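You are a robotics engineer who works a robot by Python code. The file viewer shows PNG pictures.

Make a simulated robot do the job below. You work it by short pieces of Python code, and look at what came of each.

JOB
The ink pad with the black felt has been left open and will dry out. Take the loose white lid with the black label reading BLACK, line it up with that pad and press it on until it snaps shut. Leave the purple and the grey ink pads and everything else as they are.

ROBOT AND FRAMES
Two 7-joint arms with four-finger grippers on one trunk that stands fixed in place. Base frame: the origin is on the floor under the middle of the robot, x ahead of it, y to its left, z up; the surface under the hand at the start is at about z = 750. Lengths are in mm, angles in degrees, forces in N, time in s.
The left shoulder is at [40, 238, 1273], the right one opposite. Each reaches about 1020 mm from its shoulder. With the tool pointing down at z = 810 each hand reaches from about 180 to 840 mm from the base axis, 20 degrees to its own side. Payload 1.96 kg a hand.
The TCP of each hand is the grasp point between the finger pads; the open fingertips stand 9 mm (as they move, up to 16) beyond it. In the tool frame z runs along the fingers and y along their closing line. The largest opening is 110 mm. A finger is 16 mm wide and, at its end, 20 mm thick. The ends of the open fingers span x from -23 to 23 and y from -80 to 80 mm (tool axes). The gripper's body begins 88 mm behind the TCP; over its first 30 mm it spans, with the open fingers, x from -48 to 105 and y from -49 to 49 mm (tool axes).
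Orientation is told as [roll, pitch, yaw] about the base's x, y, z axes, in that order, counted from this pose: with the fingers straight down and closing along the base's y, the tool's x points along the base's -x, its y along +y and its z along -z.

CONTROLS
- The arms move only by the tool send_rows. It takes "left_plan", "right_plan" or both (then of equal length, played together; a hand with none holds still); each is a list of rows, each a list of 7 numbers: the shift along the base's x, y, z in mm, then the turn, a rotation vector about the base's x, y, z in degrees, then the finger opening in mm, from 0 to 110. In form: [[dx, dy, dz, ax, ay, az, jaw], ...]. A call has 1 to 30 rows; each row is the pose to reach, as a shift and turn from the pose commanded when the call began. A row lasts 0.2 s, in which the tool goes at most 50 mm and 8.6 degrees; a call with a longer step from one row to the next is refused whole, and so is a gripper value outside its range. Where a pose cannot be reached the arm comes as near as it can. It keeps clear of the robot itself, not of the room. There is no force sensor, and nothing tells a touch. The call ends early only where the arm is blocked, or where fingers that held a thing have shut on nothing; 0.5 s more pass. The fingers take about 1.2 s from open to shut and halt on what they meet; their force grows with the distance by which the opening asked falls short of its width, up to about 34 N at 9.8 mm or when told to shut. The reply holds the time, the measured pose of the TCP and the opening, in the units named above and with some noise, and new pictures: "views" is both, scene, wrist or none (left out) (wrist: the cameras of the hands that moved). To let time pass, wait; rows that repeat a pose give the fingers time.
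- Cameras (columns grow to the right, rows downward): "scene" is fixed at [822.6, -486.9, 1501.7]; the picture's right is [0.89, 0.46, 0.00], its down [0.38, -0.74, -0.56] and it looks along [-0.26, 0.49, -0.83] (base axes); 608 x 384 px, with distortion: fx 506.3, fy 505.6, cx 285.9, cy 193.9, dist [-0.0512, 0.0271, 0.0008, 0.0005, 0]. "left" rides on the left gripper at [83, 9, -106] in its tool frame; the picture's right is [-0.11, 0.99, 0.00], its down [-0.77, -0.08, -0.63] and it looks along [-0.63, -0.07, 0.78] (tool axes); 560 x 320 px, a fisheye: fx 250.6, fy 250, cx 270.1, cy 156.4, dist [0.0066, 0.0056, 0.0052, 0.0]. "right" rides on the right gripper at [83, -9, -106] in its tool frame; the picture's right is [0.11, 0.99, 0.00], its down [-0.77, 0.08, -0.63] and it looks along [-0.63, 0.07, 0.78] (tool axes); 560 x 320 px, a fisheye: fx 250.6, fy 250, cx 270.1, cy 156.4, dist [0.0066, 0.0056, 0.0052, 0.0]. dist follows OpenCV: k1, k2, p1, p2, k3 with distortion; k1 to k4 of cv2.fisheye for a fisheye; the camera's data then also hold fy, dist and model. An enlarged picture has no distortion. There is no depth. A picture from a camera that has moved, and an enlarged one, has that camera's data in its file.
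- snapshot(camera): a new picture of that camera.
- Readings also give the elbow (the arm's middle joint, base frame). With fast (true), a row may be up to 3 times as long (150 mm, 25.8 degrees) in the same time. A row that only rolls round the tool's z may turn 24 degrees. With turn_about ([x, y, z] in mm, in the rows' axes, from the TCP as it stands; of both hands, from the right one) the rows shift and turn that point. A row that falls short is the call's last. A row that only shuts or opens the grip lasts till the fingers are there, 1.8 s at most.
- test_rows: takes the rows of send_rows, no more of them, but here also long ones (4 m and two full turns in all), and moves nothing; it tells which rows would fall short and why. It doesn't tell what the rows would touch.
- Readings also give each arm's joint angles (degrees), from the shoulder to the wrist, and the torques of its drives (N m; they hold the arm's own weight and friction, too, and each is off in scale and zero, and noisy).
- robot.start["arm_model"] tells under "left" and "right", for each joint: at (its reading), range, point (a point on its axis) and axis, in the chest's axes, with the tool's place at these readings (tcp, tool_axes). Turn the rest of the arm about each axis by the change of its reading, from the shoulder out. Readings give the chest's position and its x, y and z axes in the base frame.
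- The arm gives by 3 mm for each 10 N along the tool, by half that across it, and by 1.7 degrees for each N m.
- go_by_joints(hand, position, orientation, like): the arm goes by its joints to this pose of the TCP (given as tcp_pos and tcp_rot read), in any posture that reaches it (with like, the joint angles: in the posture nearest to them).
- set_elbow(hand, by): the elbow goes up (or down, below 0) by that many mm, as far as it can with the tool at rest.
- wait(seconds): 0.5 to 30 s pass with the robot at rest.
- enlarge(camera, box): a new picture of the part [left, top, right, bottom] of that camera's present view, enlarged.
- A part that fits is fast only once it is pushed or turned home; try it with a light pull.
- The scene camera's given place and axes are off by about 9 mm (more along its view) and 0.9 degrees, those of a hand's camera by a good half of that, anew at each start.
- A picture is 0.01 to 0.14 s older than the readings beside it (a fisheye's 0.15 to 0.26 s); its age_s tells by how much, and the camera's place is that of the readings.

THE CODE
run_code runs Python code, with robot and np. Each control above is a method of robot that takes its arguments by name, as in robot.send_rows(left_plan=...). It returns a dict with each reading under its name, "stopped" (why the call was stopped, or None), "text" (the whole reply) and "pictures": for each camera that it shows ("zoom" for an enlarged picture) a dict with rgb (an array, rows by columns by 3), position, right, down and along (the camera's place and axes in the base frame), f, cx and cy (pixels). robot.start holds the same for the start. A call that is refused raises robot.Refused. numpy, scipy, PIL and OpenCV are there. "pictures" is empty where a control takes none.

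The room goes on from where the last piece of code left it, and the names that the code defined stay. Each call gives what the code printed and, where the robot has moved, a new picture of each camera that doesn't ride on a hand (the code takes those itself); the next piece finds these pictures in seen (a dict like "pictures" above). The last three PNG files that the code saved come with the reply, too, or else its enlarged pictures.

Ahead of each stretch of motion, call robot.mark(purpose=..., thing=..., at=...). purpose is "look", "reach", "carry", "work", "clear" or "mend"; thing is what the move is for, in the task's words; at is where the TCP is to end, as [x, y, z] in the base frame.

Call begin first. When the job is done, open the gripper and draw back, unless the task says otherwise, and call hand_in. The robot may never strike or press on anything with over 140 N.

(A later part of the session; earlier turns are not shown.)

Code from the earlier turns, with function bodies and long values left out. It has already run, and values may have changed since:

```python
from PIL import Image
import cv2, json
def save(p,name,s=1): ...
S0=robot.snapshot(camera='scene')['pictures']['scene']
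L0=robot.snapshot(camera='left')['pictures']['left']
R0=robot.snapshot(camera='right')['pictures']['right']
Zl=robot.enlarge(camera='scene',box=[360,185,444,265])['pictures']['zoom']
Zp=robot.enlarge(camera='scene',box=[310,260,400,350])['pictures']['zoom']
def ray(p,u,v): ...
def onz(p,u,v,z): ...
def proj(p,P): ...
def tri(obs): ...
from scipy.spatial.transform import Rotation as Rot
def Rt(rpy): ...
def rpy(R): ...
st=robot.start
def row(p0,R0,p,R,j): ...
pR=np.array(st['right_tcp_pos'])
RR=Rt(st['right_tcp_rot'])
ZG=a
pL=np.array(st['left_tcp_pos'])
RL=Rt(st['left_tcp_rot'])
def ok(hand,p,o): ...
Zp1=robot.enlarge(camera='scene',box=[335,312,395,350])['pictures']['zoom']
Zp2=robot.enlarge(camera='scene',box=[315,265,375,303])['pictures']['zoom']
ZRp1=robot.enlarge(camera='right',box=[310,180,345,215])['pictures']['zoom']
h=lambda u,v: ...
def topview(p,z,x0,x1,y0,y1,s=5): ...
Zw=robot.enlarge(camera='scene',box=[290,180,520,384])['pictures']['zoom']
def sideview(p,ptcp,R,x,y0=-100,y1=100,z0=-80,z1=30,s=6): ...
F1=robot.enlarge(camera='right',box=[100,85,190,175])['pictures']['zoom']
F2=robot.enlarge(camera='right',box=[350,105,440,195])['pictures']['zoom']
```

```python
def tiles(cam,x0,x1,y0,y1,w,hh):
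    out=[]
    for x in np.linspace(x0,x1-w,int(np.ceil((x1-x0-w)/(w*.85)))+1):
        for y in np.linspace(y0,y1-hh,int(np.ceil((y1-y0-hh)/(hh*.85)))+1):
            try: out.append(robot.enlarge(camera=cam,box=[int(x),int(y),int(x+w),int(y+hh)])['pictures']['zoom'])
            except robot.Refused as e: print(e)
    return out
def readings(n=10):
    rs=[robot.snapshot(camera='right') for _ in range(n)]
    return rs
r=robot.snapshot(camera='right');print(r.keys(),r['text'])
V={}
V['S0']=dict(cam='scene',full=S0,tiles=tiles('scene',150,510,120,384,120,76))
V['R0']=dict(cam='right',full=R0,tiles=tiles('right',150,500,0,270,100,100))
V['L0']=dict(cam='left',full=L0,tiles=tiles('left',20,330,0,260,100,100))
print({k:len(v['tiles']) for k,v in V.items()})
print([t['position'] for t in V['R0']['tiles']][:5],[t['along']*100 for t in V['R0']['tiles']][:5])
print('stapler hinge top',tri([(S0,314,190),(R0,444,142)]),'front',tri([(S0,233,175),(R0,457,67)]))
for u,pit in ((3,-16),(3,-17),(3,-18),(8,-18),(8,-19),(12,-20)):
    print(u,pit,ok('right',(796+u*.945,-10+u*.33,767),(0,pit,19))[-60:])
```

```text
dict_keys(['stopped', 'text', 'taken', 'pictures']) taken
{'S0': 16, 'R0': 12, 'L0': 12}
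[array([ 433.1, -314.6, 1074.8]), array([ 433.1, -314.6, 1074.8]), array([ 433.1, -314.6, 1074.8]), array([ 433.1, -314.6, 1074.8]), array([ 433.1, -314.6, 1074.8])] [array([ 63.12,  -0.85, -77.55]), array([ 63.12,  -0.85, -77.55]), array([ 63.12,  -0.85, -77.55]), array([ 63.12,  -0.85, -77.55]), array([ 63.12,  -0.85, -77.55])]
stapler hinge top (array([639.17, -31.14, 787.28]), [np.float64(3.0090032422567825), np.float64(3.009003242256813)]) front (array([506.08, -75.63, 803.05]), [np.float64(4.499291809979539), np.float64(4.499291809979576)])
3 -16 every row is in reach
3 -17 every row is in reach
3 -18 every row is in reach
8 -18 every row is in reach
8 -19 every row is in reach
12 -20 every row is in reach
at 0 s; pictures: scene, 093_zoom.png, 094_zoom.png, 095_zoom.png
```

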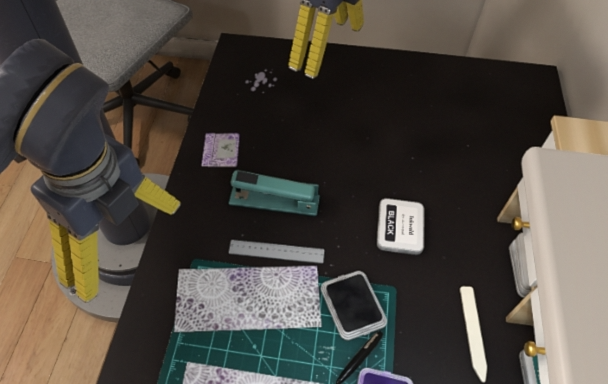

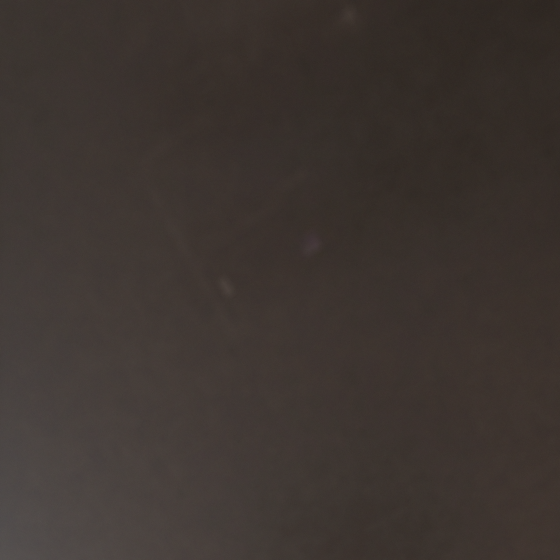

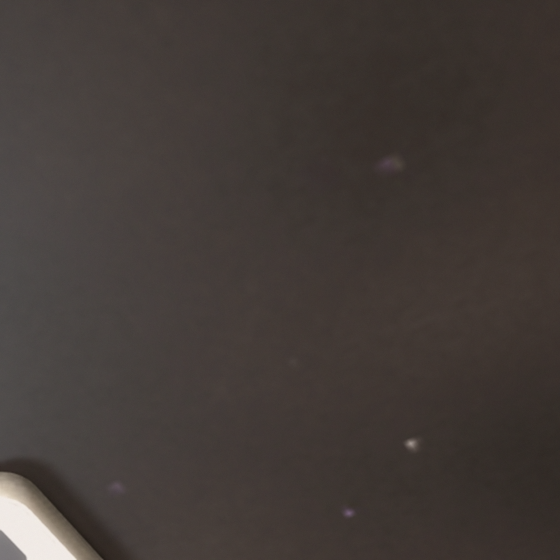

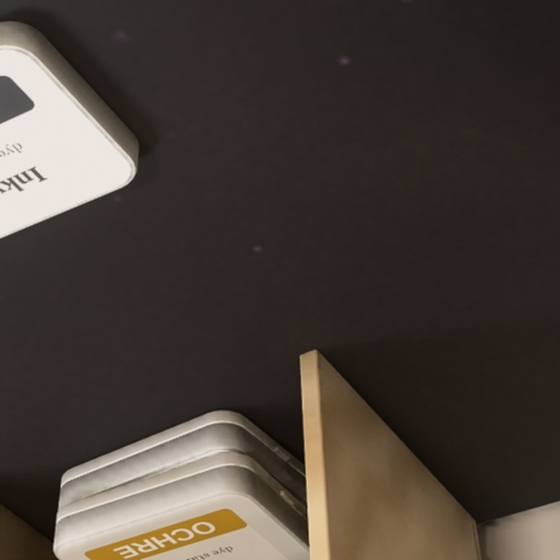

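```python
from scipy.spatial.transform import Slerp
from scipy.interpolate import PchipInterpolator
cmd=dict(p=pR.copy(),R=RR.copy(),j=110.)
LOG=[]
def plan(wps,n):
    # wps: list of (p,R,j); smooth path through them, eased at both ends
    P=np.array([cmd['p']]+[w[0] for w in wps],float);Rs=Rot.from_matrix([cmd['R']]+[w[1] for w in wps]);J=np.array([cmd['j']]+[w[2] for w in wps],float)
    d=np.linalg.norm(np.diff(P,axis=0),axis=1)+2*np.degrees((Rs[1:]*Rs[:-1].inv()).magnitude())+1e-3
    s=np.r_[0,np.cumsum(d)];s/=s[-1]
    t=np.arange(1,n+1)/n;t=np.clip(.25*t+.75*(3*t*t-2*t**3),0,1)
    f=PchipInterpolator(s,P);sl=Slerp(s,Rs)
    return [row(cmd['p'],cmd['R'],f(x),sl(x).as_matrix(),np.interp(x,s,J)) for x in t]
def send(rows):
    r=robot.send_rows(right_plan=rows)
    l=rows[-1];cmd['p']=cmd['p']+np.array(l[:3]);cmd['R']=Rot.from_rotvec(l[3:6],degrees=True).as_matrix()@cmd['R'];cmd['j']=l[6]
    LOG.append((dict(cmd),r))
    print('t',r['t'],'stopped',r['stopped'],'cmd',cmd['p'],rpy(cmd['R']),'\n meas',r['right_tcp_pos'],r['right_tcp_rot'],r['right_finger_gap'],'\n q',r['right_joint angles'],'tau',r['right_joint torques'])
    return r
def move(wps,n):
    rows=plan(wps,n);t=robot.test_rows(right_plan=rows)['text']
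    if 'every row' not in t: print(t);return None
    return send(rows)
robot.mark(purpose='reach',thing='white lid with the black label reading BLACK',at=[799,-9,768])
r=move([((685,-150,885),Rt((0,-10,8)),110)],10)
V['R1']=dict(cam='right',r=r,full=robot.snapshot(camera='right')['pictures']['right'],tiles=tiles('right',130,480,0,270,100,100))
save(V['R1']['full'],'a.png',2)
```

```text
t 2.5 stopped None cmd [ 685. -150.  885.] [ -0. -10.   8.] 
 meas [684.4, -148.0, 886.5] [0.0, -9.7, 8.2] 110.2 
 q [63.0, 26.2, -69.3, 83.6, 92.0, -106.1, 77.2] tau [28.53, 2.03, 9.16, 2.56, -0.33, 0.44, -0.19]
at 2 s; pictures: scene, a.png
```

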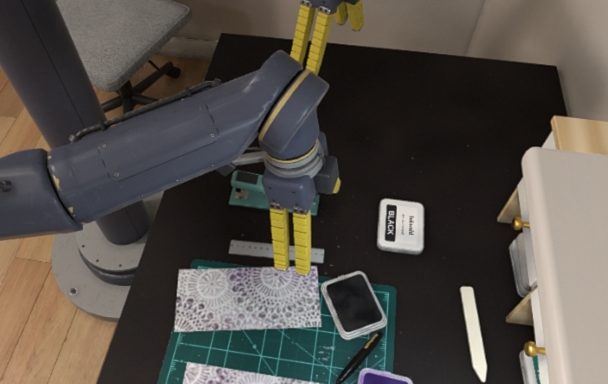

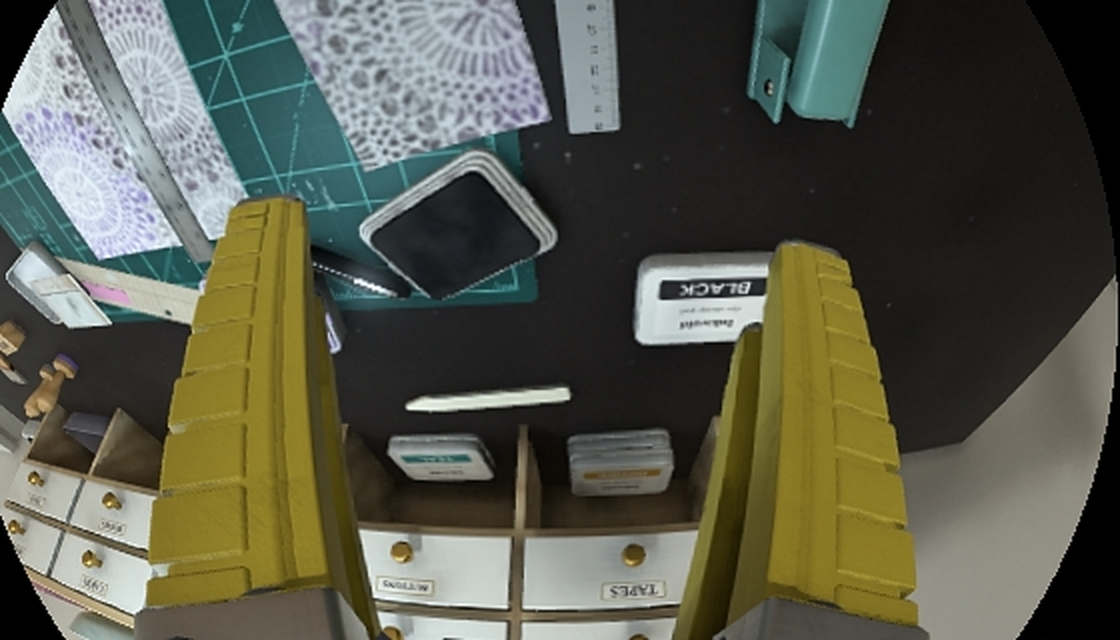

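```python
P1=robot.enlarge(camera='right',box=[172,60,286,165])['pictures']['zoom'];save(P1,'a.png',2)
L1=robot.enlarge(camera='right',box=[310,110,395,190])['pictures']['zoom']
C1=robot.enlarge(camera='right',box=[190,205,255,250])['pictures']['zoom'];save(C1,'b.png',1.5)
SF1=robot.enlarge(camera='scene',box=[250,170,370,285])['pictures']['zoom']
r=move([((765,-45,835),Rt((0,-15.5,17)),110),((793,-12,812),Rt((0,-17,19)),110)],8)
V['R2']=dict(cam='right',r=r,full=robot.snapshot(camera='right')['pictures']['right'],tiles=tiles('right',20,480,0,270,100,100))
save(V['R2']['full'],'c.png',2)
```

```text
t 4.5 stopped None cmd [793. -12. 812.] [  0. -17.  19.] 
 meas [790.9, -10.6, 812.4] [-0.3, -16.9, 19.1] 110.2 
 q [63.5, 0.8, -67.5, 41.5, 73.5, -80.0, 42.3] tau [32.34, -1.5, 4.8, 3.69, -0.31, 0.63, -0.13]
at 4 s; pictures: scene, a.png, b.png, c.png
```

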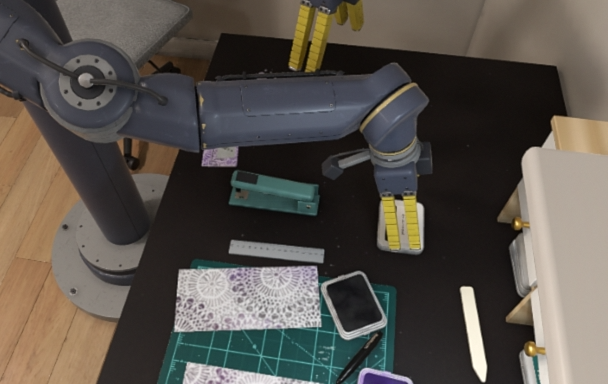

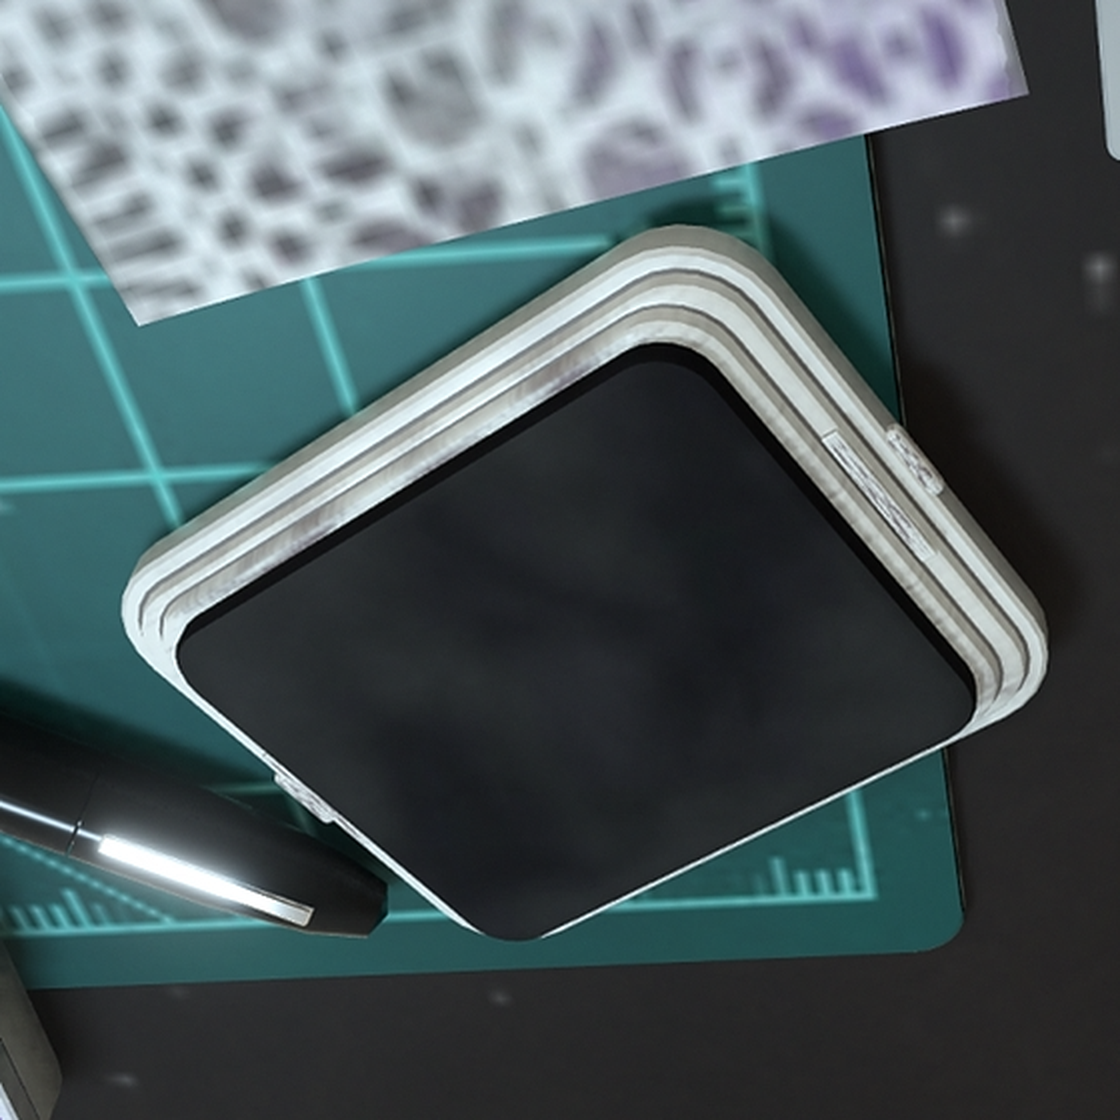

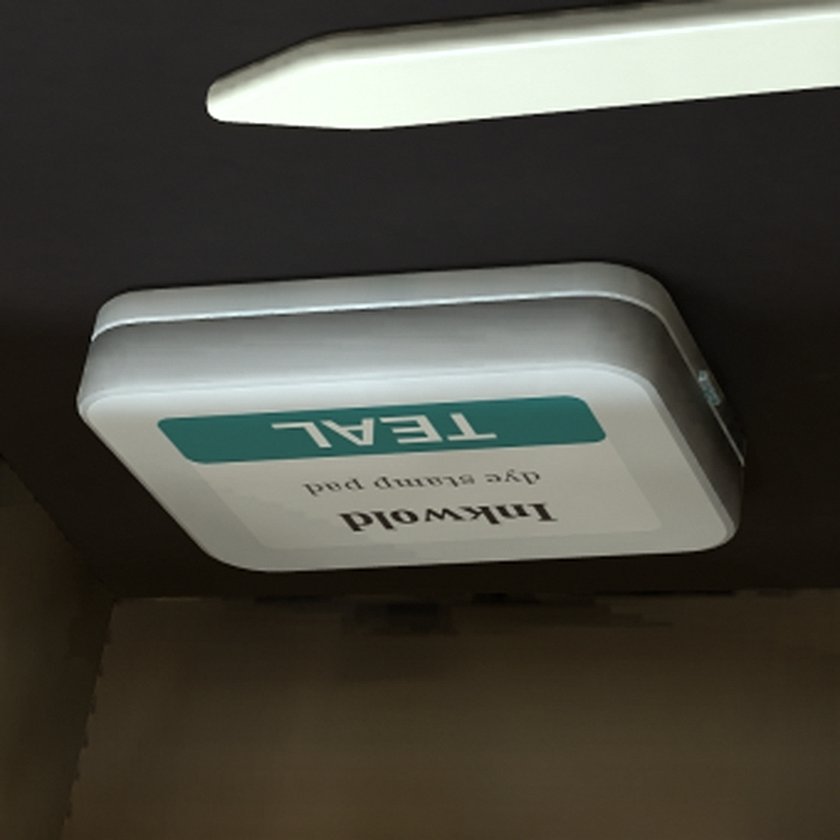

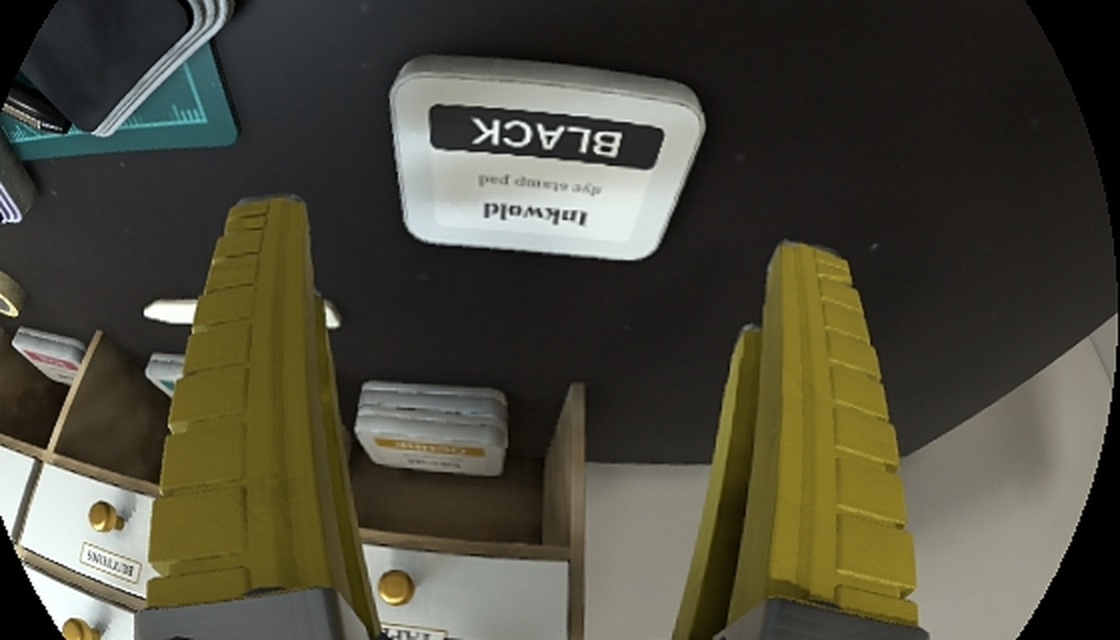

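```python
L2=robot.enlarge(camera='right',box=[185,10,365,145])['pictures']['zoom']
SF2=robot.enlarge(camera='scene',box=[360,175,444,265])['pictures']['zoom']
def Cm(p):
    M=np.c_[p['right'],p['down'],p['along']];U,_,Wt=np.linalg.svd(M);return U@Wt
for k,v in V.items(): v['o0']=np.array(v['tiles'][0]['position'],float);v['C0']=Cm(v['tiles'][0]);v['o']=v['o0'].copy();v['C']=v['C0'].copy()
def sample(v,P):
    sh=P.shape[:-1];X=(P-v['o'])@v['C'];x=X[...,0]/X[...,2];y=X[...,1]/X[...,2]
    out=np.zeros(sh+(3,),np.uint8);best=np.full(sh,3.)
    for t in v['tiles']:
        H,W=t['rgb'].shape[:2];u=(t['f']*x+t['cx']).astype(np.float32);w=(t['f']*y+t['cy']).astype(np.float32)
        m=np.minimum(np.minimum(u,W-1-u),np.minimum(w,H-1-w));m[X[...,2]<=0]=-1
        sel=m>best
        if sel.any():
            im=cv2.remap(t['rgb'],u,w,cv2.INTER_LINEAR);out[sel]=im[sel];best[sel]=m[sel]
    return out,best>3
def ortho(v,z,x0,x1,y0,y1,s):
    X,Y=np.meshgrid(x0+np.arange(int(round((x1-x0)*s))+1)/s,y1-np.arange(int(round((y1-y0)*s))+1)/s)
    return sample(v,np.dstack([X,Y,np.full(X.shape,float(z))]))
ims=[ortho(V[k],750,520,960,-340,120,1.3)[0] for k in ('S0','R0','R1','R2','L0')]
Image.fromarray(np.vstack([np.hstack(ims[:3]),np.hstack(ims[3:]+[ims[0]*0])])).save('a.png')
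```

```text
at 4 s; pictures: a.png
```

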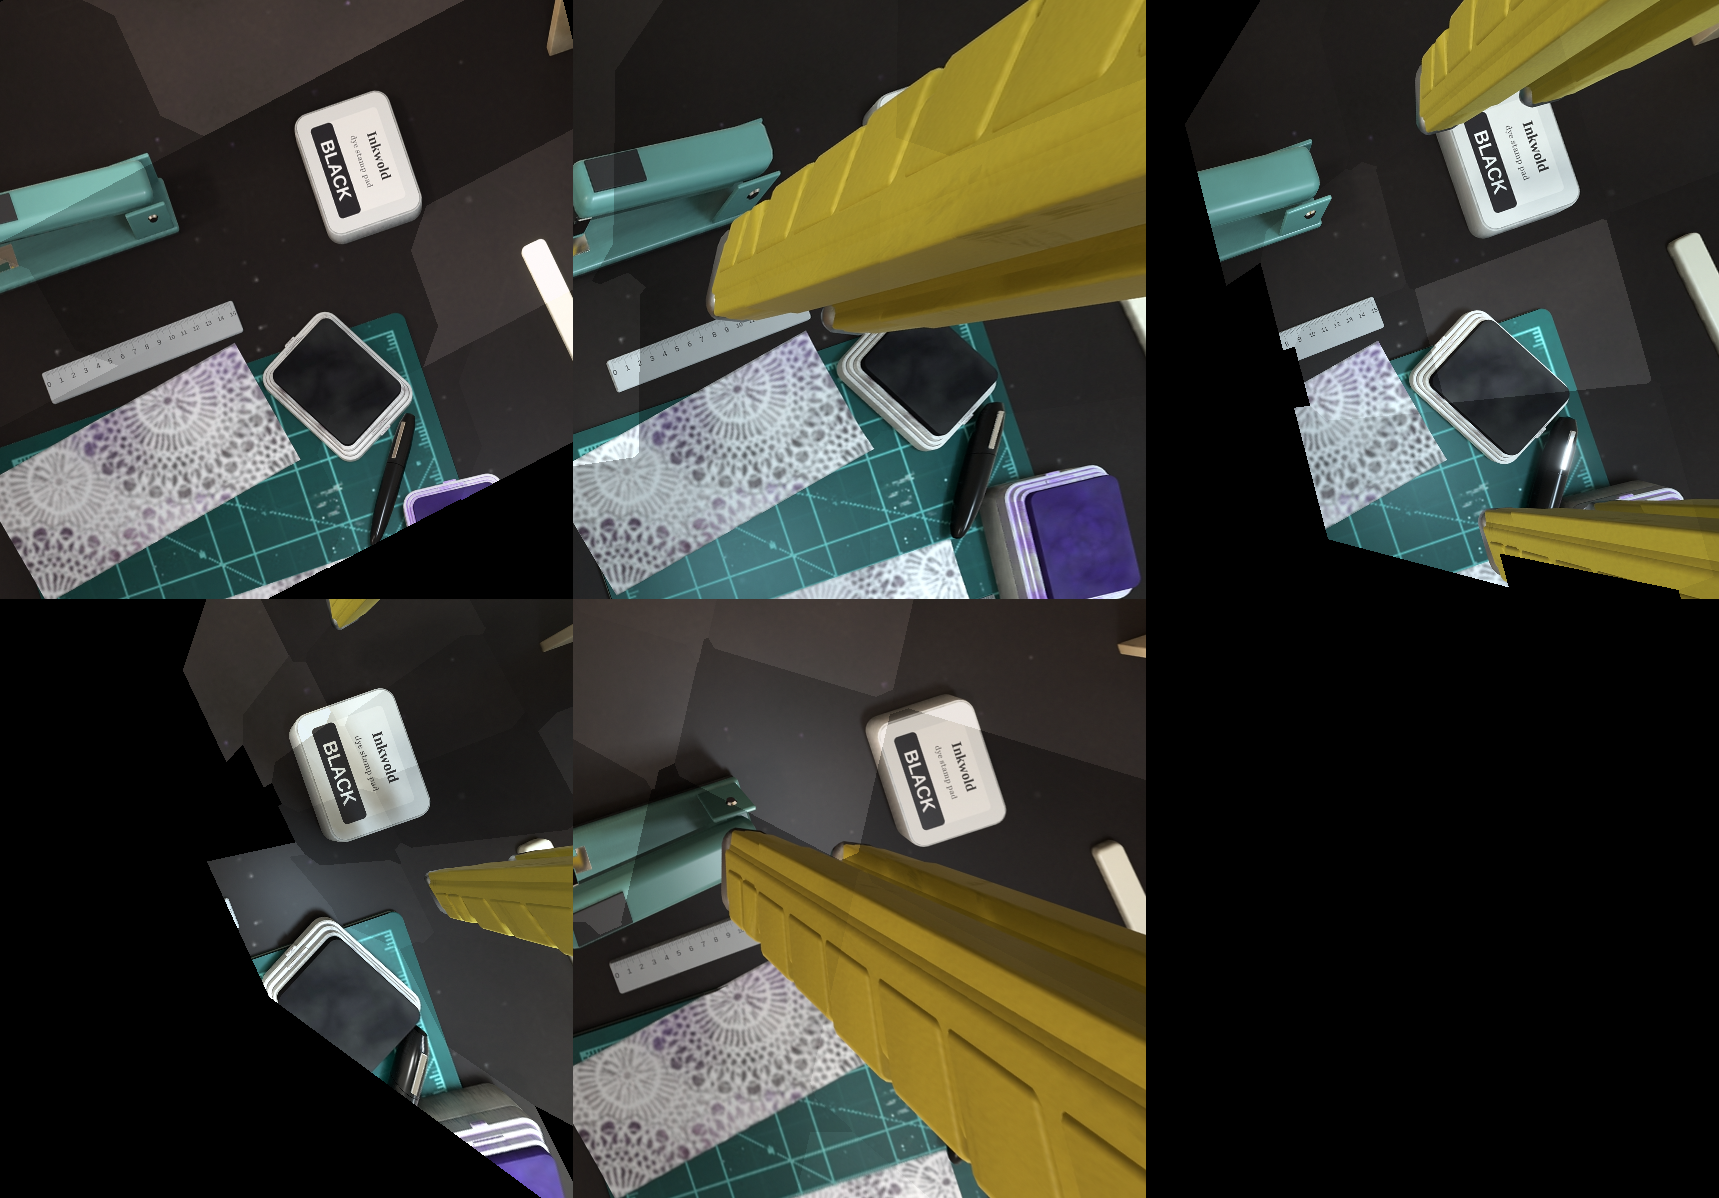

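```python
from scipy.optimize import least_squares
def patch(v,P,half,s=4):
    # sample from the single best tile
    X=(np.array(P)-v['o'])@v['C']
    if X[2]<=0: return None
    bt=None;bm=12
    for t in v['tiles']:
        H,W=t['rgb'].shape[:2];u=t['f']*X[0]/X[2]+t['cx'];w=t['f']*X[1]/X[2]+t['cy'];m=min(u,W-u,w,H-w)
        if m>bm: bm=m;bt=t
    if bt is None: return None
    im,m=ortho(dict(v,tiles=[bt]),P[2],P[0]-half,P[0]+half,P[1]-half,P[1]+half,s)
    g=cv2.cvtColor(im,cv2.COLOR_RGB2GRAY).astype(np.float32)
    if m.mean()<.5: return None
    g[~m]=g[m].mean()
    return cv2.GaussianBlur(g,(0,0),1.2)
def match(vr,v,P,half,search,s=4):
    a=patch(vr,P,half,s);b=patch(v,P,half+search,s)
    if a is None or b is None: return None
    c=cv2.matchTemplate(b,a,cv2.TM_CCOEFF_NORMED);_,mx,_,(i,j)=cv2.minMaxLoc(c)
    if min(i,j)<1 or max(i,j)>c.shape[0]-2: return None
    di=.5*(c[j,i-1]-c[j,i+1])/(c[j,i-1]-2*mx+c[j,i+1]-1e-9);dj=.5*(c[j-1,i]-c[j+1,i])/(c[j-1,i]-2*mx+c[j+1,i]-1e-9)
    return np.array([P[0]+(i+di)/s-search,P[1]-((j+dj)/s-search),P[2]]),mx
def camdir(v,P):
    X=(np.array(P)-v['o'])@v['C'];return X/np.linalg.norm(X)
im,_=ortho(V['S0'],750,520,960,-340,120,1.3)
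w2=lambda u,v:(520+u/1.3,120-v/1.3)
polys={'paper':[(15,478),(228,360),(285,455),(55,585)],'mat':[(110,590),(300,478),(365,480),(360,545),(250,590)],'mat2':[(378,325),(398,320),(405,358),(392,358)],'label':[(322,135),(376,125),(396,185),(342,205)],'ruler':[(55,382),(228,312),(232,322),(58,392)]}
feats=[]
g=cv2.cvtColor(im,cv2.COLOR_RGB2GRAY)
for k,pl in polys.items():
    m=np.zeros(g.shape,np.uint8);cv2.fillPoly(m,[np.array(pl)],255)
    for u,v in cv2.goodFeaturesToTrack(g,{'paper':30,'mat':20,'mat2':4,'label':16,'ruler':8}[k],.02,{'paper':22,'mat':18}.get(k,11),mask=m)[:,0]:
        feats.append((k.rstrip('2'),camdir(V['S0'],(*w2(u,v),750))))
im4,_=ortho(V['S0'],750,660,930,-200,110,4);g4=cv2.cvtColor(im4,cv2.COLOR_RGB2GRAY).astype(np.float32)
gs=cv2.GaussianBlur(g4,(0,0),3);Dxx=cv2.Sobel(gs,-1,2,0);Dyy=cv2.Sobel(gs,-1,0,2);Dxy=cv2.Sobel(gs,-1,1,1);det=(Dxx*Dyy-Dxy**2)*(Dxx<0)
bad=cv2.dilate(((cv2.GaussianBlur(g4,(0,0),4)>100)|(cv2.GaussianBlur(im4[...,1].astype(np.float32)-im4[...,0],(0,0),3)>12)).astype(np.uint8),np.ones((45,45)))>0
det[bad]=0;mx=(det==cv2.dilate(det,np.ones((21,21))))&(det>0);ys,xs=np.nonzero(mx);o=np.argsort(-det[ys,xs])[:45]
for i in o: feats.append(('table',camdir(V['S0'],(660+xs[i]/4,110-ys[i]/4,750))))
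Z=dict(table=747.,mat=749.5,paper=750.,ruler=748.,label=761.)
def onplane(v,d,z):
    w=v['C']@d;return v['o']+w*(z-v['o'][2])/w[2]
def collect(search,views,thr=.85):
    obs=[]
    for i,(k,d) in enumerate(feats):
        P=onplane(V['S0'],d,Z[k])
        for n in views:
            if k=='label' and V[n].get('nolid'): continue
            m=match(V['S0'],V[n],P,{'paper':8,'table':3.5}.get(k,6),search)
            if m and m[1]>thr: obs.append((i,n,camdir(V[n],m[0])))
    return obs
def BA(obs,fs=1.):
    names=[n for n in V if V[n]['cam']=='right'];zs=list(Z)
    D=np.array([feats[i][1] for i,_,_ in obs]);zi=np.array([zs.index(feats[i][0]) for i,_,_ in obs]);O=np.array([o[2] for o in obs]);vn=np.array([o[1] for o in obs])
    def apply(x):
        for n,v in V.items():
            c={'scene':x[0:6],'left':x[6:12],'right':x[12:18]}[v['cam']]
            if n in names: j=names.index(n);c=c+x[23+6*j:29+6*j]
            v['o']=v['o0']+v['C0']@c[:3];v['C']=v['C0']@Rot.from_rotvec(c[3:],degrees=True).as_matrix()
    sig=np.r_[[5,5,9,.55,.55,.55],[3,3,4.5,.3,.3,.3]*2,[50]*5,[.35,.35,.35,.07,.07,.07]*len(names)]
    def res(x,raw=False):
        apply(x);W=D@V['S0']['C'].T;P=V['S0']['o']+W*((750+x[18:23][zi]-V['S0']['o'][2])/W[:,2])[:,None]
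        E=np.zeros((len(obs),3))
        for n in set(vn):
            s=vn==n;E[s]=np.cross((P[s]-V[n]['o'])@V[n]['C'],O[s])
        if raw: return np.linalg.norm(E,axis=1)
        e=np.linalg.norm(E,axis=1,keepdims=True)/(.15*fs)+1e-9
        return np.r_[(E/(.15*fs)*np.sqrt(4*np.log1p(e**2/4))/e).ravel(),x/sig]
    x0=np.zeros(len(sig));x0[:len(BA.x)]=BA.x
    s=least_squares(res,x0,x_scale=sig);BA.x=s.x;e=res(s.x,True)
    for j,k in enumerate(zs): Z[k]=750+s.x[18+j]
    sd=np.sqrt(np.diag(np.linalg.inv(s.jac.T@s.jac)))
    print({str(n):(int((vn==n).sum()),round(float(np.median(e[vn==n])),2)) for n in sorted(set(vn))},{k:round(float(z),2) for k,z in Z.items()})
    print(s.x[:18].reshape(3,6),'\n',s.x[23:].reshape(-1,6),'\nsd',sd[12:19])
BA.x=np.zeros(1)
vs=['R0','R1','R2','L0']
obs=collect(14,vs);BA([o for o in obs if feats[o[0]][0] in('paper','label')],10)
Z['table']=Z['paper']-3;Z['mat']=Z['paper']-.3;Z['ruler']=Z['table']+1
obs=collect(4,vs);BA(obs,3)
obs=collect(1.5,vs,.8);BA(obs)
```

```text
{'L0': (39, 0.22), 'R0': (29, 0.24), 'R1': (27, 0.24), 'R2': (13, 0.49)} {'table': 750.0, 'mat': 750.0, 'paper': 754.74, 'ruler': 750.0, 'label': 762.28}
[[ 2.6  -1.34  5.42  0.22 -0.12  0.52]
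 [-1.44  1.56  1.04  0.05 -0.06 -0.3 ]
 [ 0.68  1.52  4.86  0.04 -0.39  0.39]] 
 [[-0.16  0.13  0.06 -0.04 -0.04  0.  ]
 [ 0.2  -0.35 -0.08  0.07  0.03  0.02]
 [-0.04  0.25  0.04 -0.03 -0.   -0.  ]] 
sd [ 2.23  2.23  2.79  0.21  0.21  0.21 50.  ]
{'L0': (69, 0.12), 'R0': (61, 0.16), 'R1': (55, 0.13), 'R2': (29, 0.21)} {'table': 747.43, 'mat': 750.55, 'paper': 751.01, 'ruler': 749.52, 'label': 759.07}
[[ 7.69  4.53  0.94  0.47 -0.23  0.57]
 [ 1.05  3.73  3.39  0.21 -0.03 -0.2 ]
 [ 0.59  3.39  7.08  0.23 -0.57  0.46]] 
 [[-0.47  0.02 -0.14 -0.1   0.04 -0.1 ]
 [ 0.64 -0.46  0.74  0.1   0.    0.06]
 [-0.17  0.48 -0.56  0.01 -0.08  0.06]] 
sd [1.87 1.9  2.   0.08 0.11 0.11 2.48]
{'L0': (69, 0.06), 'R0': (61, 0.07), 'R1': (58, 0.06), 'R2': (35, 0.09)} {'table': 747.12, 'mat': 750.18, 'paper': 750.55, 'ruler': 749.17, 'label': 758.71}
[[10.8   6.71  0.73  0.55 -0.34  0.54]
 [ 1.16  4.49  4.91  0.17  0.   -0.26]
 [ 0.11  4.66  8.73  0.32 -0.56  0.44]] 
 [[-0.72 -0.08 -0.14 -0.22  0.14 -0.13]
 [ 1.17 -0.46  0.97  0.09 -0.07 -0.  ]
 [-0.45  0.6  -0.77  0.16 -0.09  0.15]] 
sd [1.77 1.81 1.75 0.05 0.1  0.09 2.35]
at 4 s; pictures: none, as the robot has not moved
```

```python
def toolpose(v):
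    # tool pose from the nominal camera pose
    Ct=Cm(dict(right=[0.11,0.99,0.],down=[-0.77,0.08,-0.63],along=[-0.63,0.07,0.78]))
    R=v['C0']@CT.T;return v['o0']-R@OT,R
# nominal mount from the readings
Rs_=[RR]+[Rt(V[k]['r']['right_tcp_rot']) for k in('R1','R2')];ps_=[pR]+[np.array(V[k]['r']['right_tcp_pos']) for k in('R1','R2')]
for R_,p_,k in zip(Rs_,ps_,('R0','R1','R2')): print(R_.T@(V[k]['o0']-p_),Rot.from_matrix(R_.T@V[k]['C0']).as_rotvec(degrees=True))
CT=Rot.from_matrix([R_.T@V[k]['C0'] for R_,k in zip(Rs_,('R0','R1','R2'))]).mean().as_matrix();OT=np.mean([R_.T@(V[k]['o0']-p_) for R_,p_,k in zip(Rs_,ps_,('R0','R1','R2'))],axis=0)
def grid(im,a0,a1,b0,b1,s,step=10,flip=False):
    im=im.copy()
    for a in range(int(np.ceil(a0/step))*step,int(a1),step):
        for b in range(int(np.ceil(b0/step))*step,int(b1),step):
            yy=int(round(((b1-b) if flip else (b-b0))*s));cv2.drawMarker(im,(int(round((a-a0)*s)),yy),(255,0,0),cv2.MARKER_CROSS,7);cv2.putText(im,str(b),(0,yy+4),0,.4,(0,255,255))
        cv2.putText(im,str(a),(int((a-a0)*s)-12,12),0,.4,(0,255,255))
    return im
def side(v,x,y0=-95,y1=95,z0=-25,z1=25,s=7):
    p,R=toolpose(v);Y,Zz=np.meshgrid(np.arange(y0,y1,1/s),np.arange(z0,z1,1/s))
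    return grid(sample(v,np.dstack([np.full(Y.shape,x),Y,Zz])@R.T+p)[0],y0,y1,z0,z1,s)
Image.fromarray(np.vstack([side(V['R2'],23),side(V['R2'],-7)])).save('a.png')
Image.fromarray(grid(ortho(V['S0'],Z['ruler'],545,720,-200,-105,7)[0],545,720,-200,-105,7,flip=True)).save('b.png')
def cor(p,v): return dict(p,position=v['o'],right=v['C'][:,0],down=v['C'][:,1],along=v['C'][:,2])
out=[]
for Zi,k in ((SF1,'R1'),(SF2,'R2')):
    p,R=toolpose(V[k]);im=cv2.resize(Zi['rgb'],None,fx=2,fy=2,interpolation=cv2.INTER_CUBIC)
    for x in (-23,-7,7,23):
        for y,z in ((-80,2),(-62,9)):
            u,w=proj(cor(Zi,V['S0']),p+R@[x,y,z])[0]*2+.5;cv2.drawMarker(im,(int(round(u)),int(round(w))),(255,0,0),cv2.MARKER_CROSS,9)
    out.append(im[:,250:950])
Image.fromarray(np.hstack(out)).save('c.png')
```

```text
[  83.19   -6.91 -106.25] [-31.72 -28.46  80.2 ]
[  82.03   -9.54 -105.12] [-31.81 -28.53  80.26]
[  82.53   -7.56 -104.36] [-31.81 -28.32  80.28]
at 4 s; pictures: a.png, b.png, c.png
```

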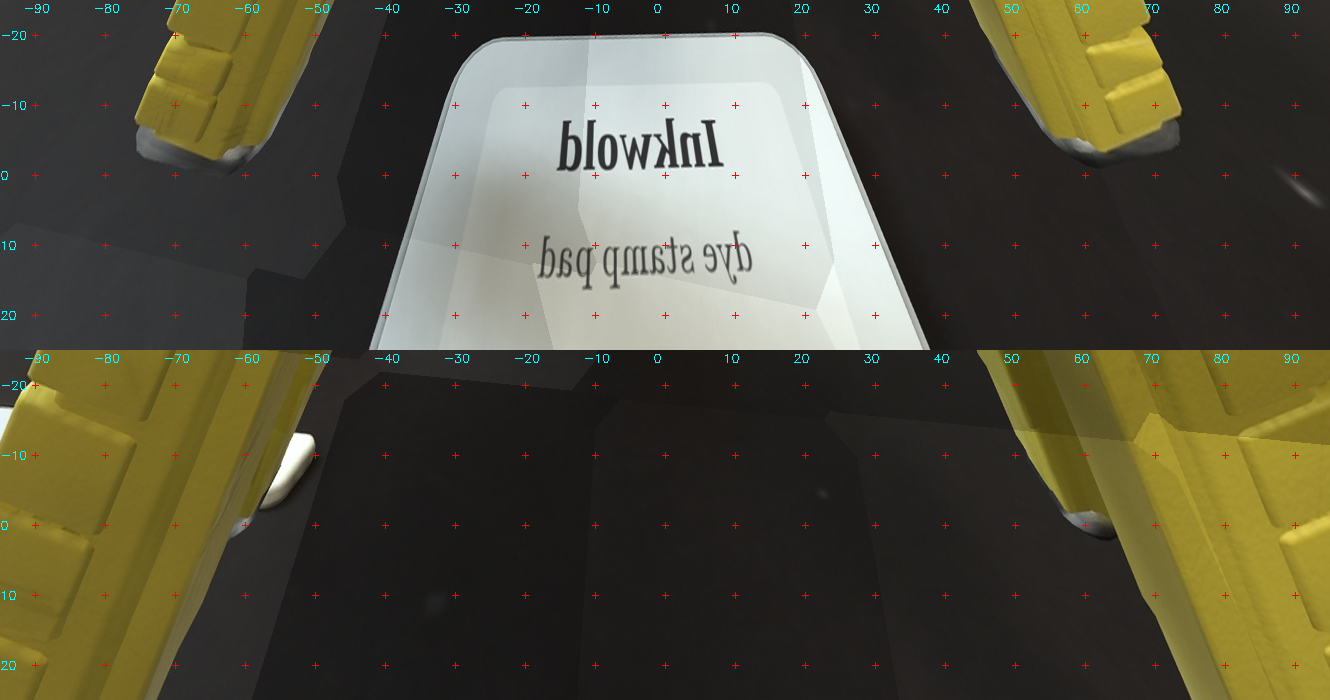

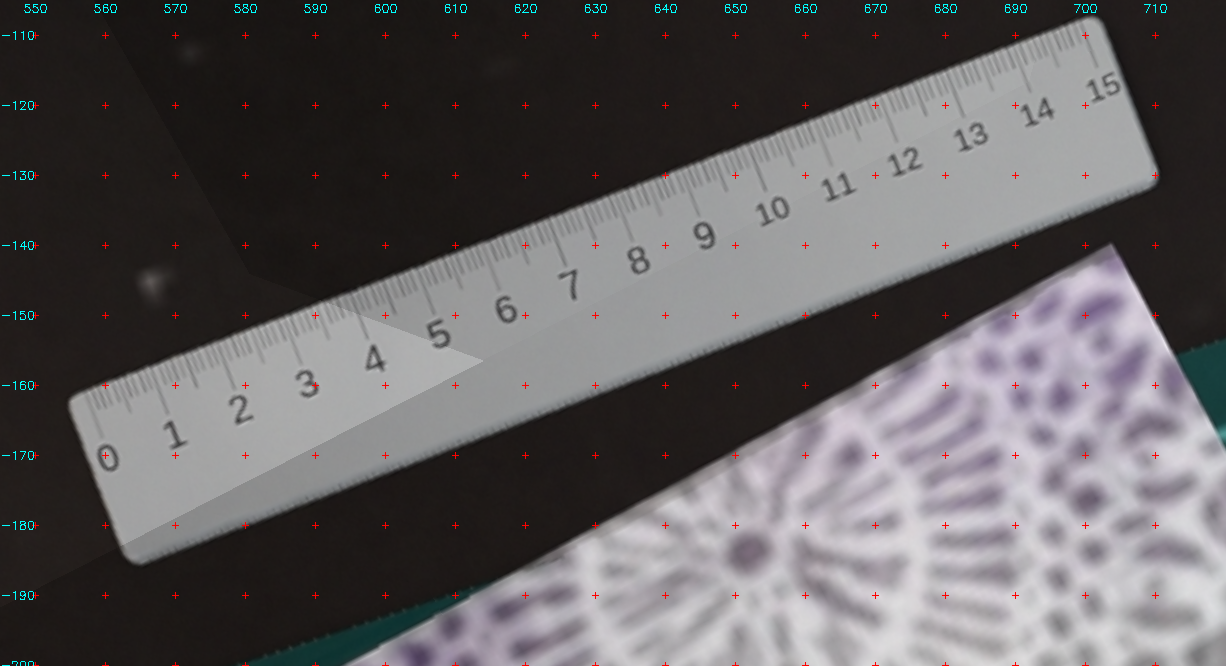

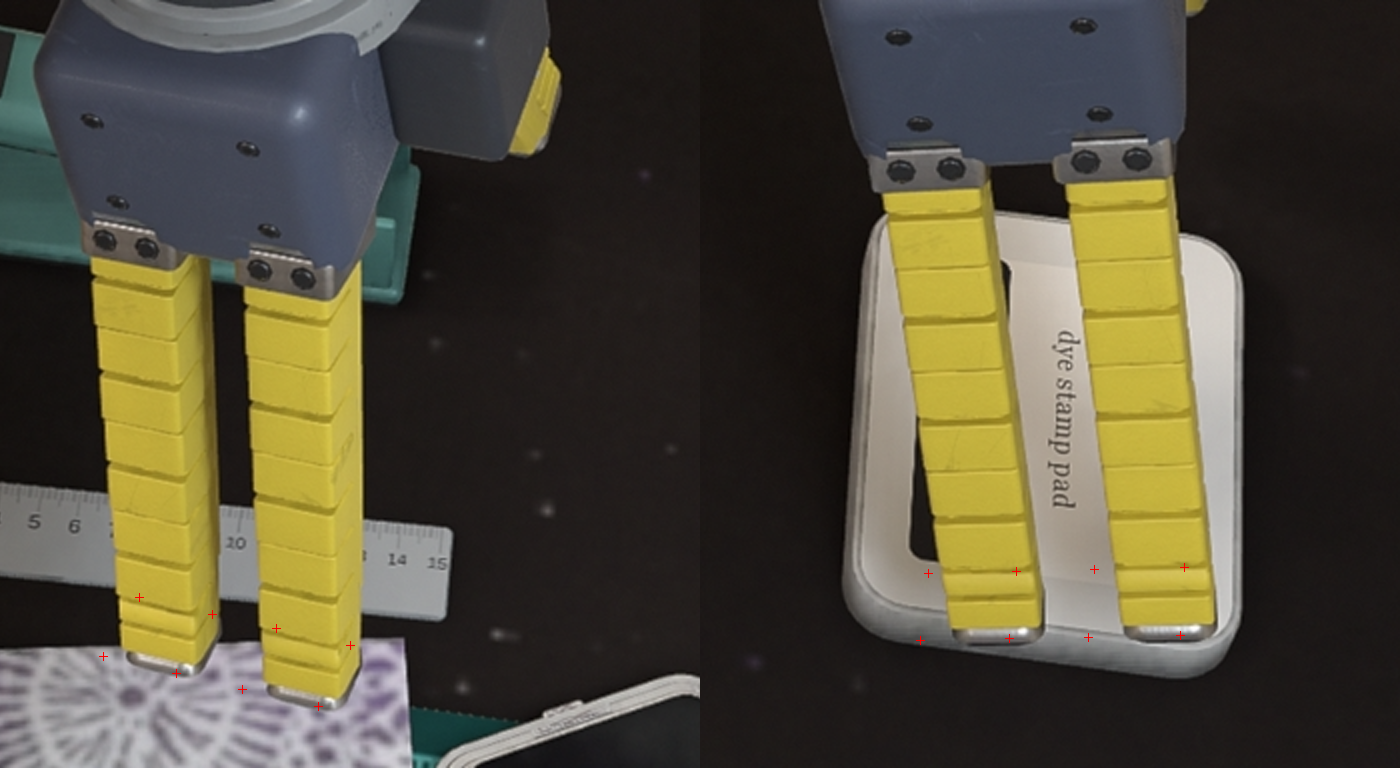

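```python
def crop(p,x0,y0,x1,y1,s=4,step=10):
    im=cv2.resize(p['rgb'][y0:y1,x0:x1],None,fx=s,fy=s,interpolation=cv2.INTER_CUBIC);return im
a=crop(SF1,170,300,320,370,6);b=crop(SF2,240,275,390,345,6);c=crop(ZG,160,305,310,375,6)
Image.fromarray(np.vstack([a,b,c])).save('a.png')
F1=robot.enlarge(camera='right',box=[105,88,175,158])['pictures']['zoom']
F2=robot.enlarge(camera='right',box=[360,110,430,180])['pictures']['zoom']
Image.fromarray(np.hstack([F1['rgb'],F2['rgb']])).save('b.png')
```

```text
at 4 s; pictures: a.png, b.png
```

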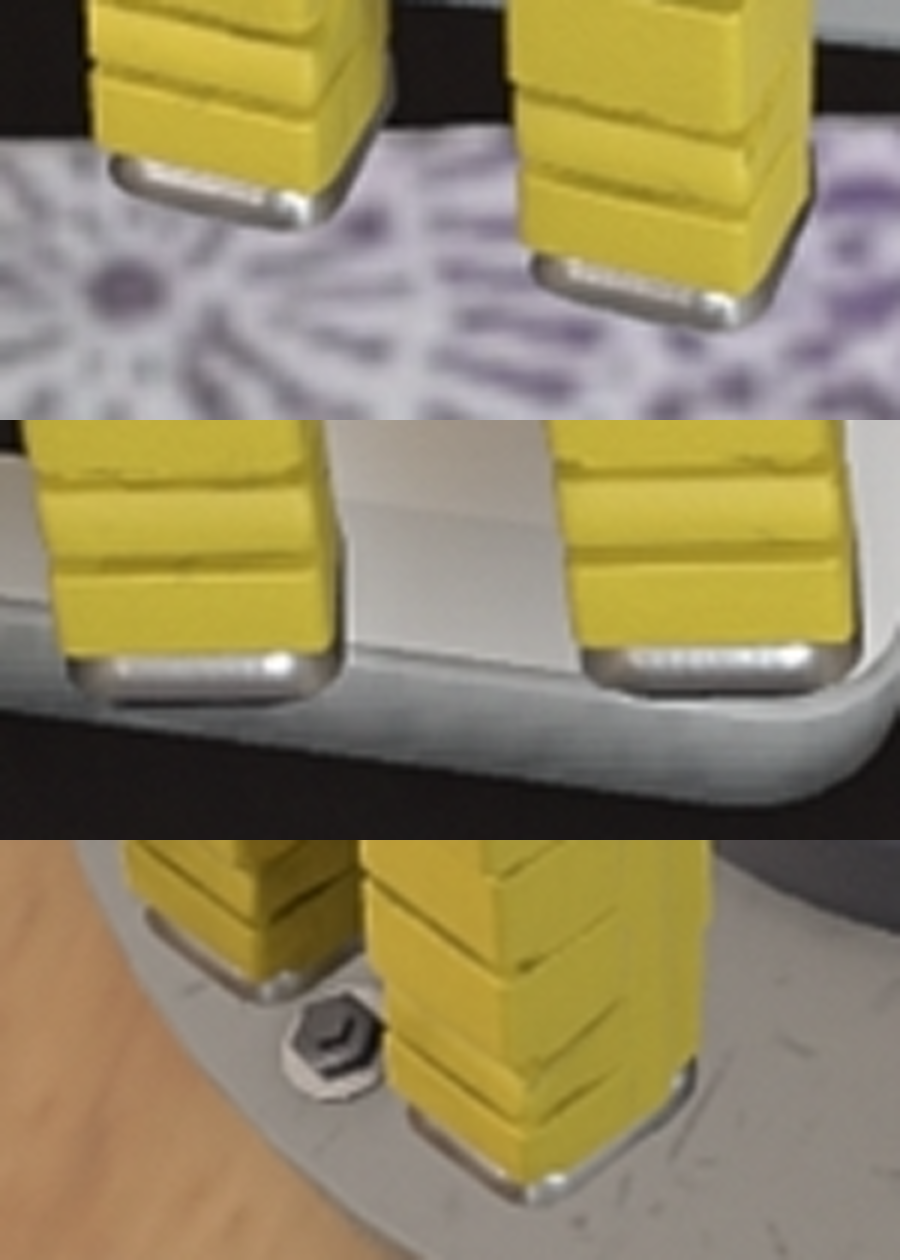

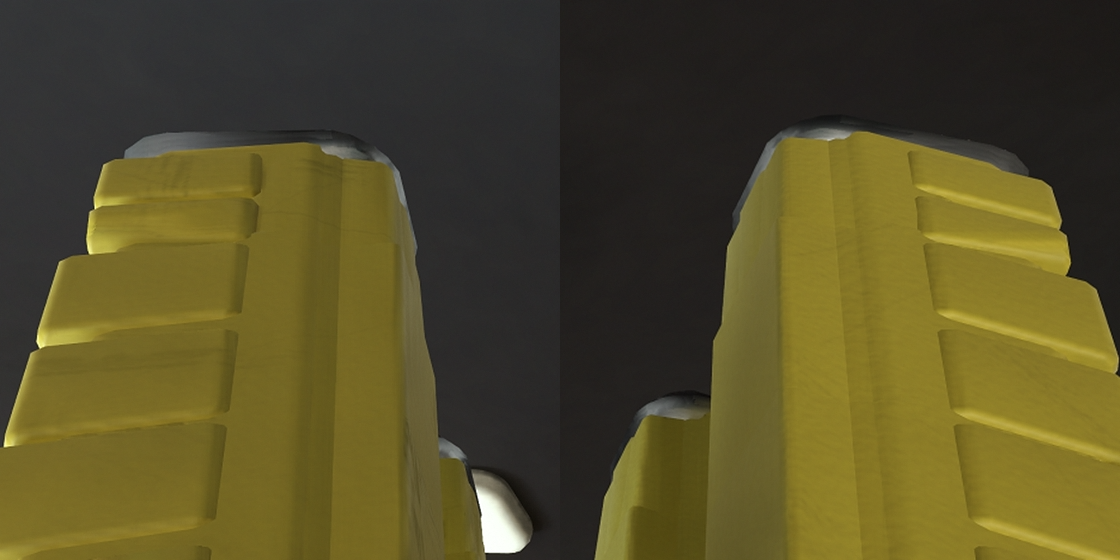

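```python
OT=np.array([83.,-9,-106])
def pdir(p,u,v):
    d=np.array([(u-p['cx'])/p['f'],(v-p['cy'])/p['f'],1]);return d/np.linalg.norm(d)
cc=lambda x0,y0,off,pts:[(x0+(u+.5)/6-.5,y0+(v-off+.5)/6-.5) for u,v in pts]
FS={'R1':[pdir(SF1,*q) for q in cc(170,300,0,[(96,151),(315,194),(522,246),(745,293)])],
    'R2':[pdir(SF2,*q) for q in cc(240,275,420,[(65,657),(328,651),(583,646),(850,641)])],
    'R0':[pdir(ZG,*q) for q in cc(160,305,840,[(130,895),(260,982),(390,1092),(524,1184)])]}
FW=np.array([pdir(F1,104,160),pdir(F2,490,184),pdir(F1,389,165),pdir(F2,224,140),pdir(F1,461,459),pdir(F2,86,417)])
RUL=[camdir(V['S0'],(545+u/7,-105-v/7,Z['ruler'])) for u,v in ((101,438),(1097,66))]
V['R0']['r']=st
def prior(v):
    p,R=toolpose(v);v['p0']=(p+np.array(v['r']['right_tcp_pos']))/2;v['R0']=Rot.from_matrix([R,Rt(v['r']['right_tcp_rot'])]).mean().as_matrix()
for k in('R0','R1','R2'): prior(V[k])
M={}
def BA2(obs):
    names=[n for n in V if V[n]['cam']=='right'];zs=list(Z)
    D=np.array([feats[i][1] for i,_,_ in obs]);zi=np.array([zs.index(feats[i][0]) for i,_,_ in obs]);O=np.array([o[2] for o in obs]);vn=np.array([o[1] for o in obs])
    rv=lambda a:Rot.from_rotvec(a,degrees=True).as_matrix()
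    f0=np.array([23,7,80,0,22,61,6.]);K=30
    def apply(x):
        M['o']=OT+CT@x[12:15];M['C']=CT@rv(x[15:18])
        for n,v in V.items():
            if n in names:
                j=names.index(n);c=x[K+6*j:K+6+6*j];v['p']=v['p0']+c[:3];v['R']=rv(c[3:])@v['R0'];v['o']=v['p']+v['R']@M['o'];v['C']=v['R']@M['C']
            else:
                c={'scene':x[0:6],'left':x[6:12]}[v['cam']];v['o']=v['o0']+v['C0']@c[:3];v['C']=v['C0']@rv(c[3:])
    sig=np.r_[[5,5,9,.55,.55,.55],[3,3,4.5,.3,.3,.3]*2,[50]*5,[.5,.5,.7,3,1.5,3,1],[.7,.7,.7,.15,.15,.15]*len(names)]
    def res(x,raw=False):
        apply(x);S=V['S0'];W=D@S['C'].T;P=S['o']+W*((750+x[18:23][zi]-S['o'][2])/W[:,2])[:,None]
        E=np.zeros((len(obs),3))
        for n in set(vn):
            s=vn==n;E[s]=np.cross((P[s]-V[n]['o'])@V[n]['C'],O[s])
        w,n_,a,b,w2_,ai,bi=f0+x[23:30]
        Q=np.array([[w,-a,b],[n_,-a,b],[-n_,-a,b],[-w,-a,b]])
        e1=np.array([np.cross((Q@V[k]['R'].T+V[k]['p']-S['o'])@S['C'],FS[k]) for k in FS])
        Q=np.array([[w,-a,b],[w,a,b],[w2_,-ai,bi],[w2_,ai,bi],[w2_-w-n_,-ai,bi],[w2_-w-n_,ai,bi]])
        e2=np.cross((Q-M['o'])@M['C'],FW)
        e3=np.linalg.norm(onplane(S,RUL[0],750+x[21])-onplane(S,RUL[1],750+x[21]))-150
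        if raw: print('finger',np.linalg.norm(e1,axis=2).ravel(),np.linalg.norm(e2,axis=1),'ruler',e3,f0+x[23:30]);return np.linalg.norm(E,axis=1)
        e=np.linalg.norm(E,axis=1,keepdims=True)/.15+1e-9
        return np.r_[(E/.15*np.sqrt(4*np.log1p(e**2/4))/e).ravel(),e1.ravel()/.3,e2.ravel()/.25,e3/.7,x/sig]
    s=least_squares(res,np.zeros(len(sig)),x_scale=sig);e=res(s.x,True)
    for j,k in enumerate(zs): Z[k]=750+s.x[18+j]
    sd=np.sqrt(np.diag(np.linalg.inv(s.jac.T@s.jac)))
    print({str(n):(int((vn==n).sum()),round(float(np.median(e[vn==n])),2)) for n in sorted(set(vn))},{k:round(float(z),2) for k,z in Z.items()})
    print(s.x[:18].reshape(3,6),'\n',s.x[K:].reshape(-1,6),'\nsd',sd[12:19],M['o'])
BA2(obs)
print(V['R2']['p'],rpy(V['R2']['R']))
Image.fromarray(side(V['R2'],23)).save('a.png')
def og(v,z,x0,x1,y0,y1,s,t=None): return grid(ortho(v if t is None else dict(v,tiles=t),z,x0,x1,y0,y1,s)[0],x0,x1,y0,y1,s,flip=True)
Image.fromarray(np.hstack([og(V['S0'],Z['label'],730,860,-75,65,6,[Zl]),og(V['R2'],Z['label'],730,860,-75,65,6,[L2])])).save('b.png')
```

```text
finger [0.41 0.38 0.52 0.7  1.47 1.33 1.27 0.98 0.6  0.61 0.56 0.98] [1.14 0.57 0.18 0.35 0.33 0.26] ruler 1.0725162053583688 [23.03  7.43 80.04 -2.88 21.24 63.01  5.87]
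{'L0': (69, 0.08), 'R0': (61, 0.08), 'R1': (58, 0.06), 'R2': (35, 0.13)} {'table': 748.54, 'mat': 751.52, 'paper': 751.84, 'ruler': 750.49, 'label': 760.02}
[[ 6.17  6.6   4.95  0.64 -0.32  0.65]
 [-1.6   1.78  3.5   0.13 -0.07 -0.18]
 [ 1.2   2.18  5.96  0.46 -0.65  0.53]] 
 [[ 0.09  0.01 -0.13  0.01 -0.36  0.21]
 [ 0.15  0.43 -0.99 -0.1  -0.16 -0.1 ]
 [-0.49 -0.3   1.22 -0.11  0.41 -0.18]] 
sd [0.29 0.73 0.88 0.09 0.1  0.06 1.26] [  77.71   -7.21 -102.75]
[790.54  -9.99 812.85] [ -0.23 -16.44  18.92]
at 4 s; pictures: a.png, b.png
```

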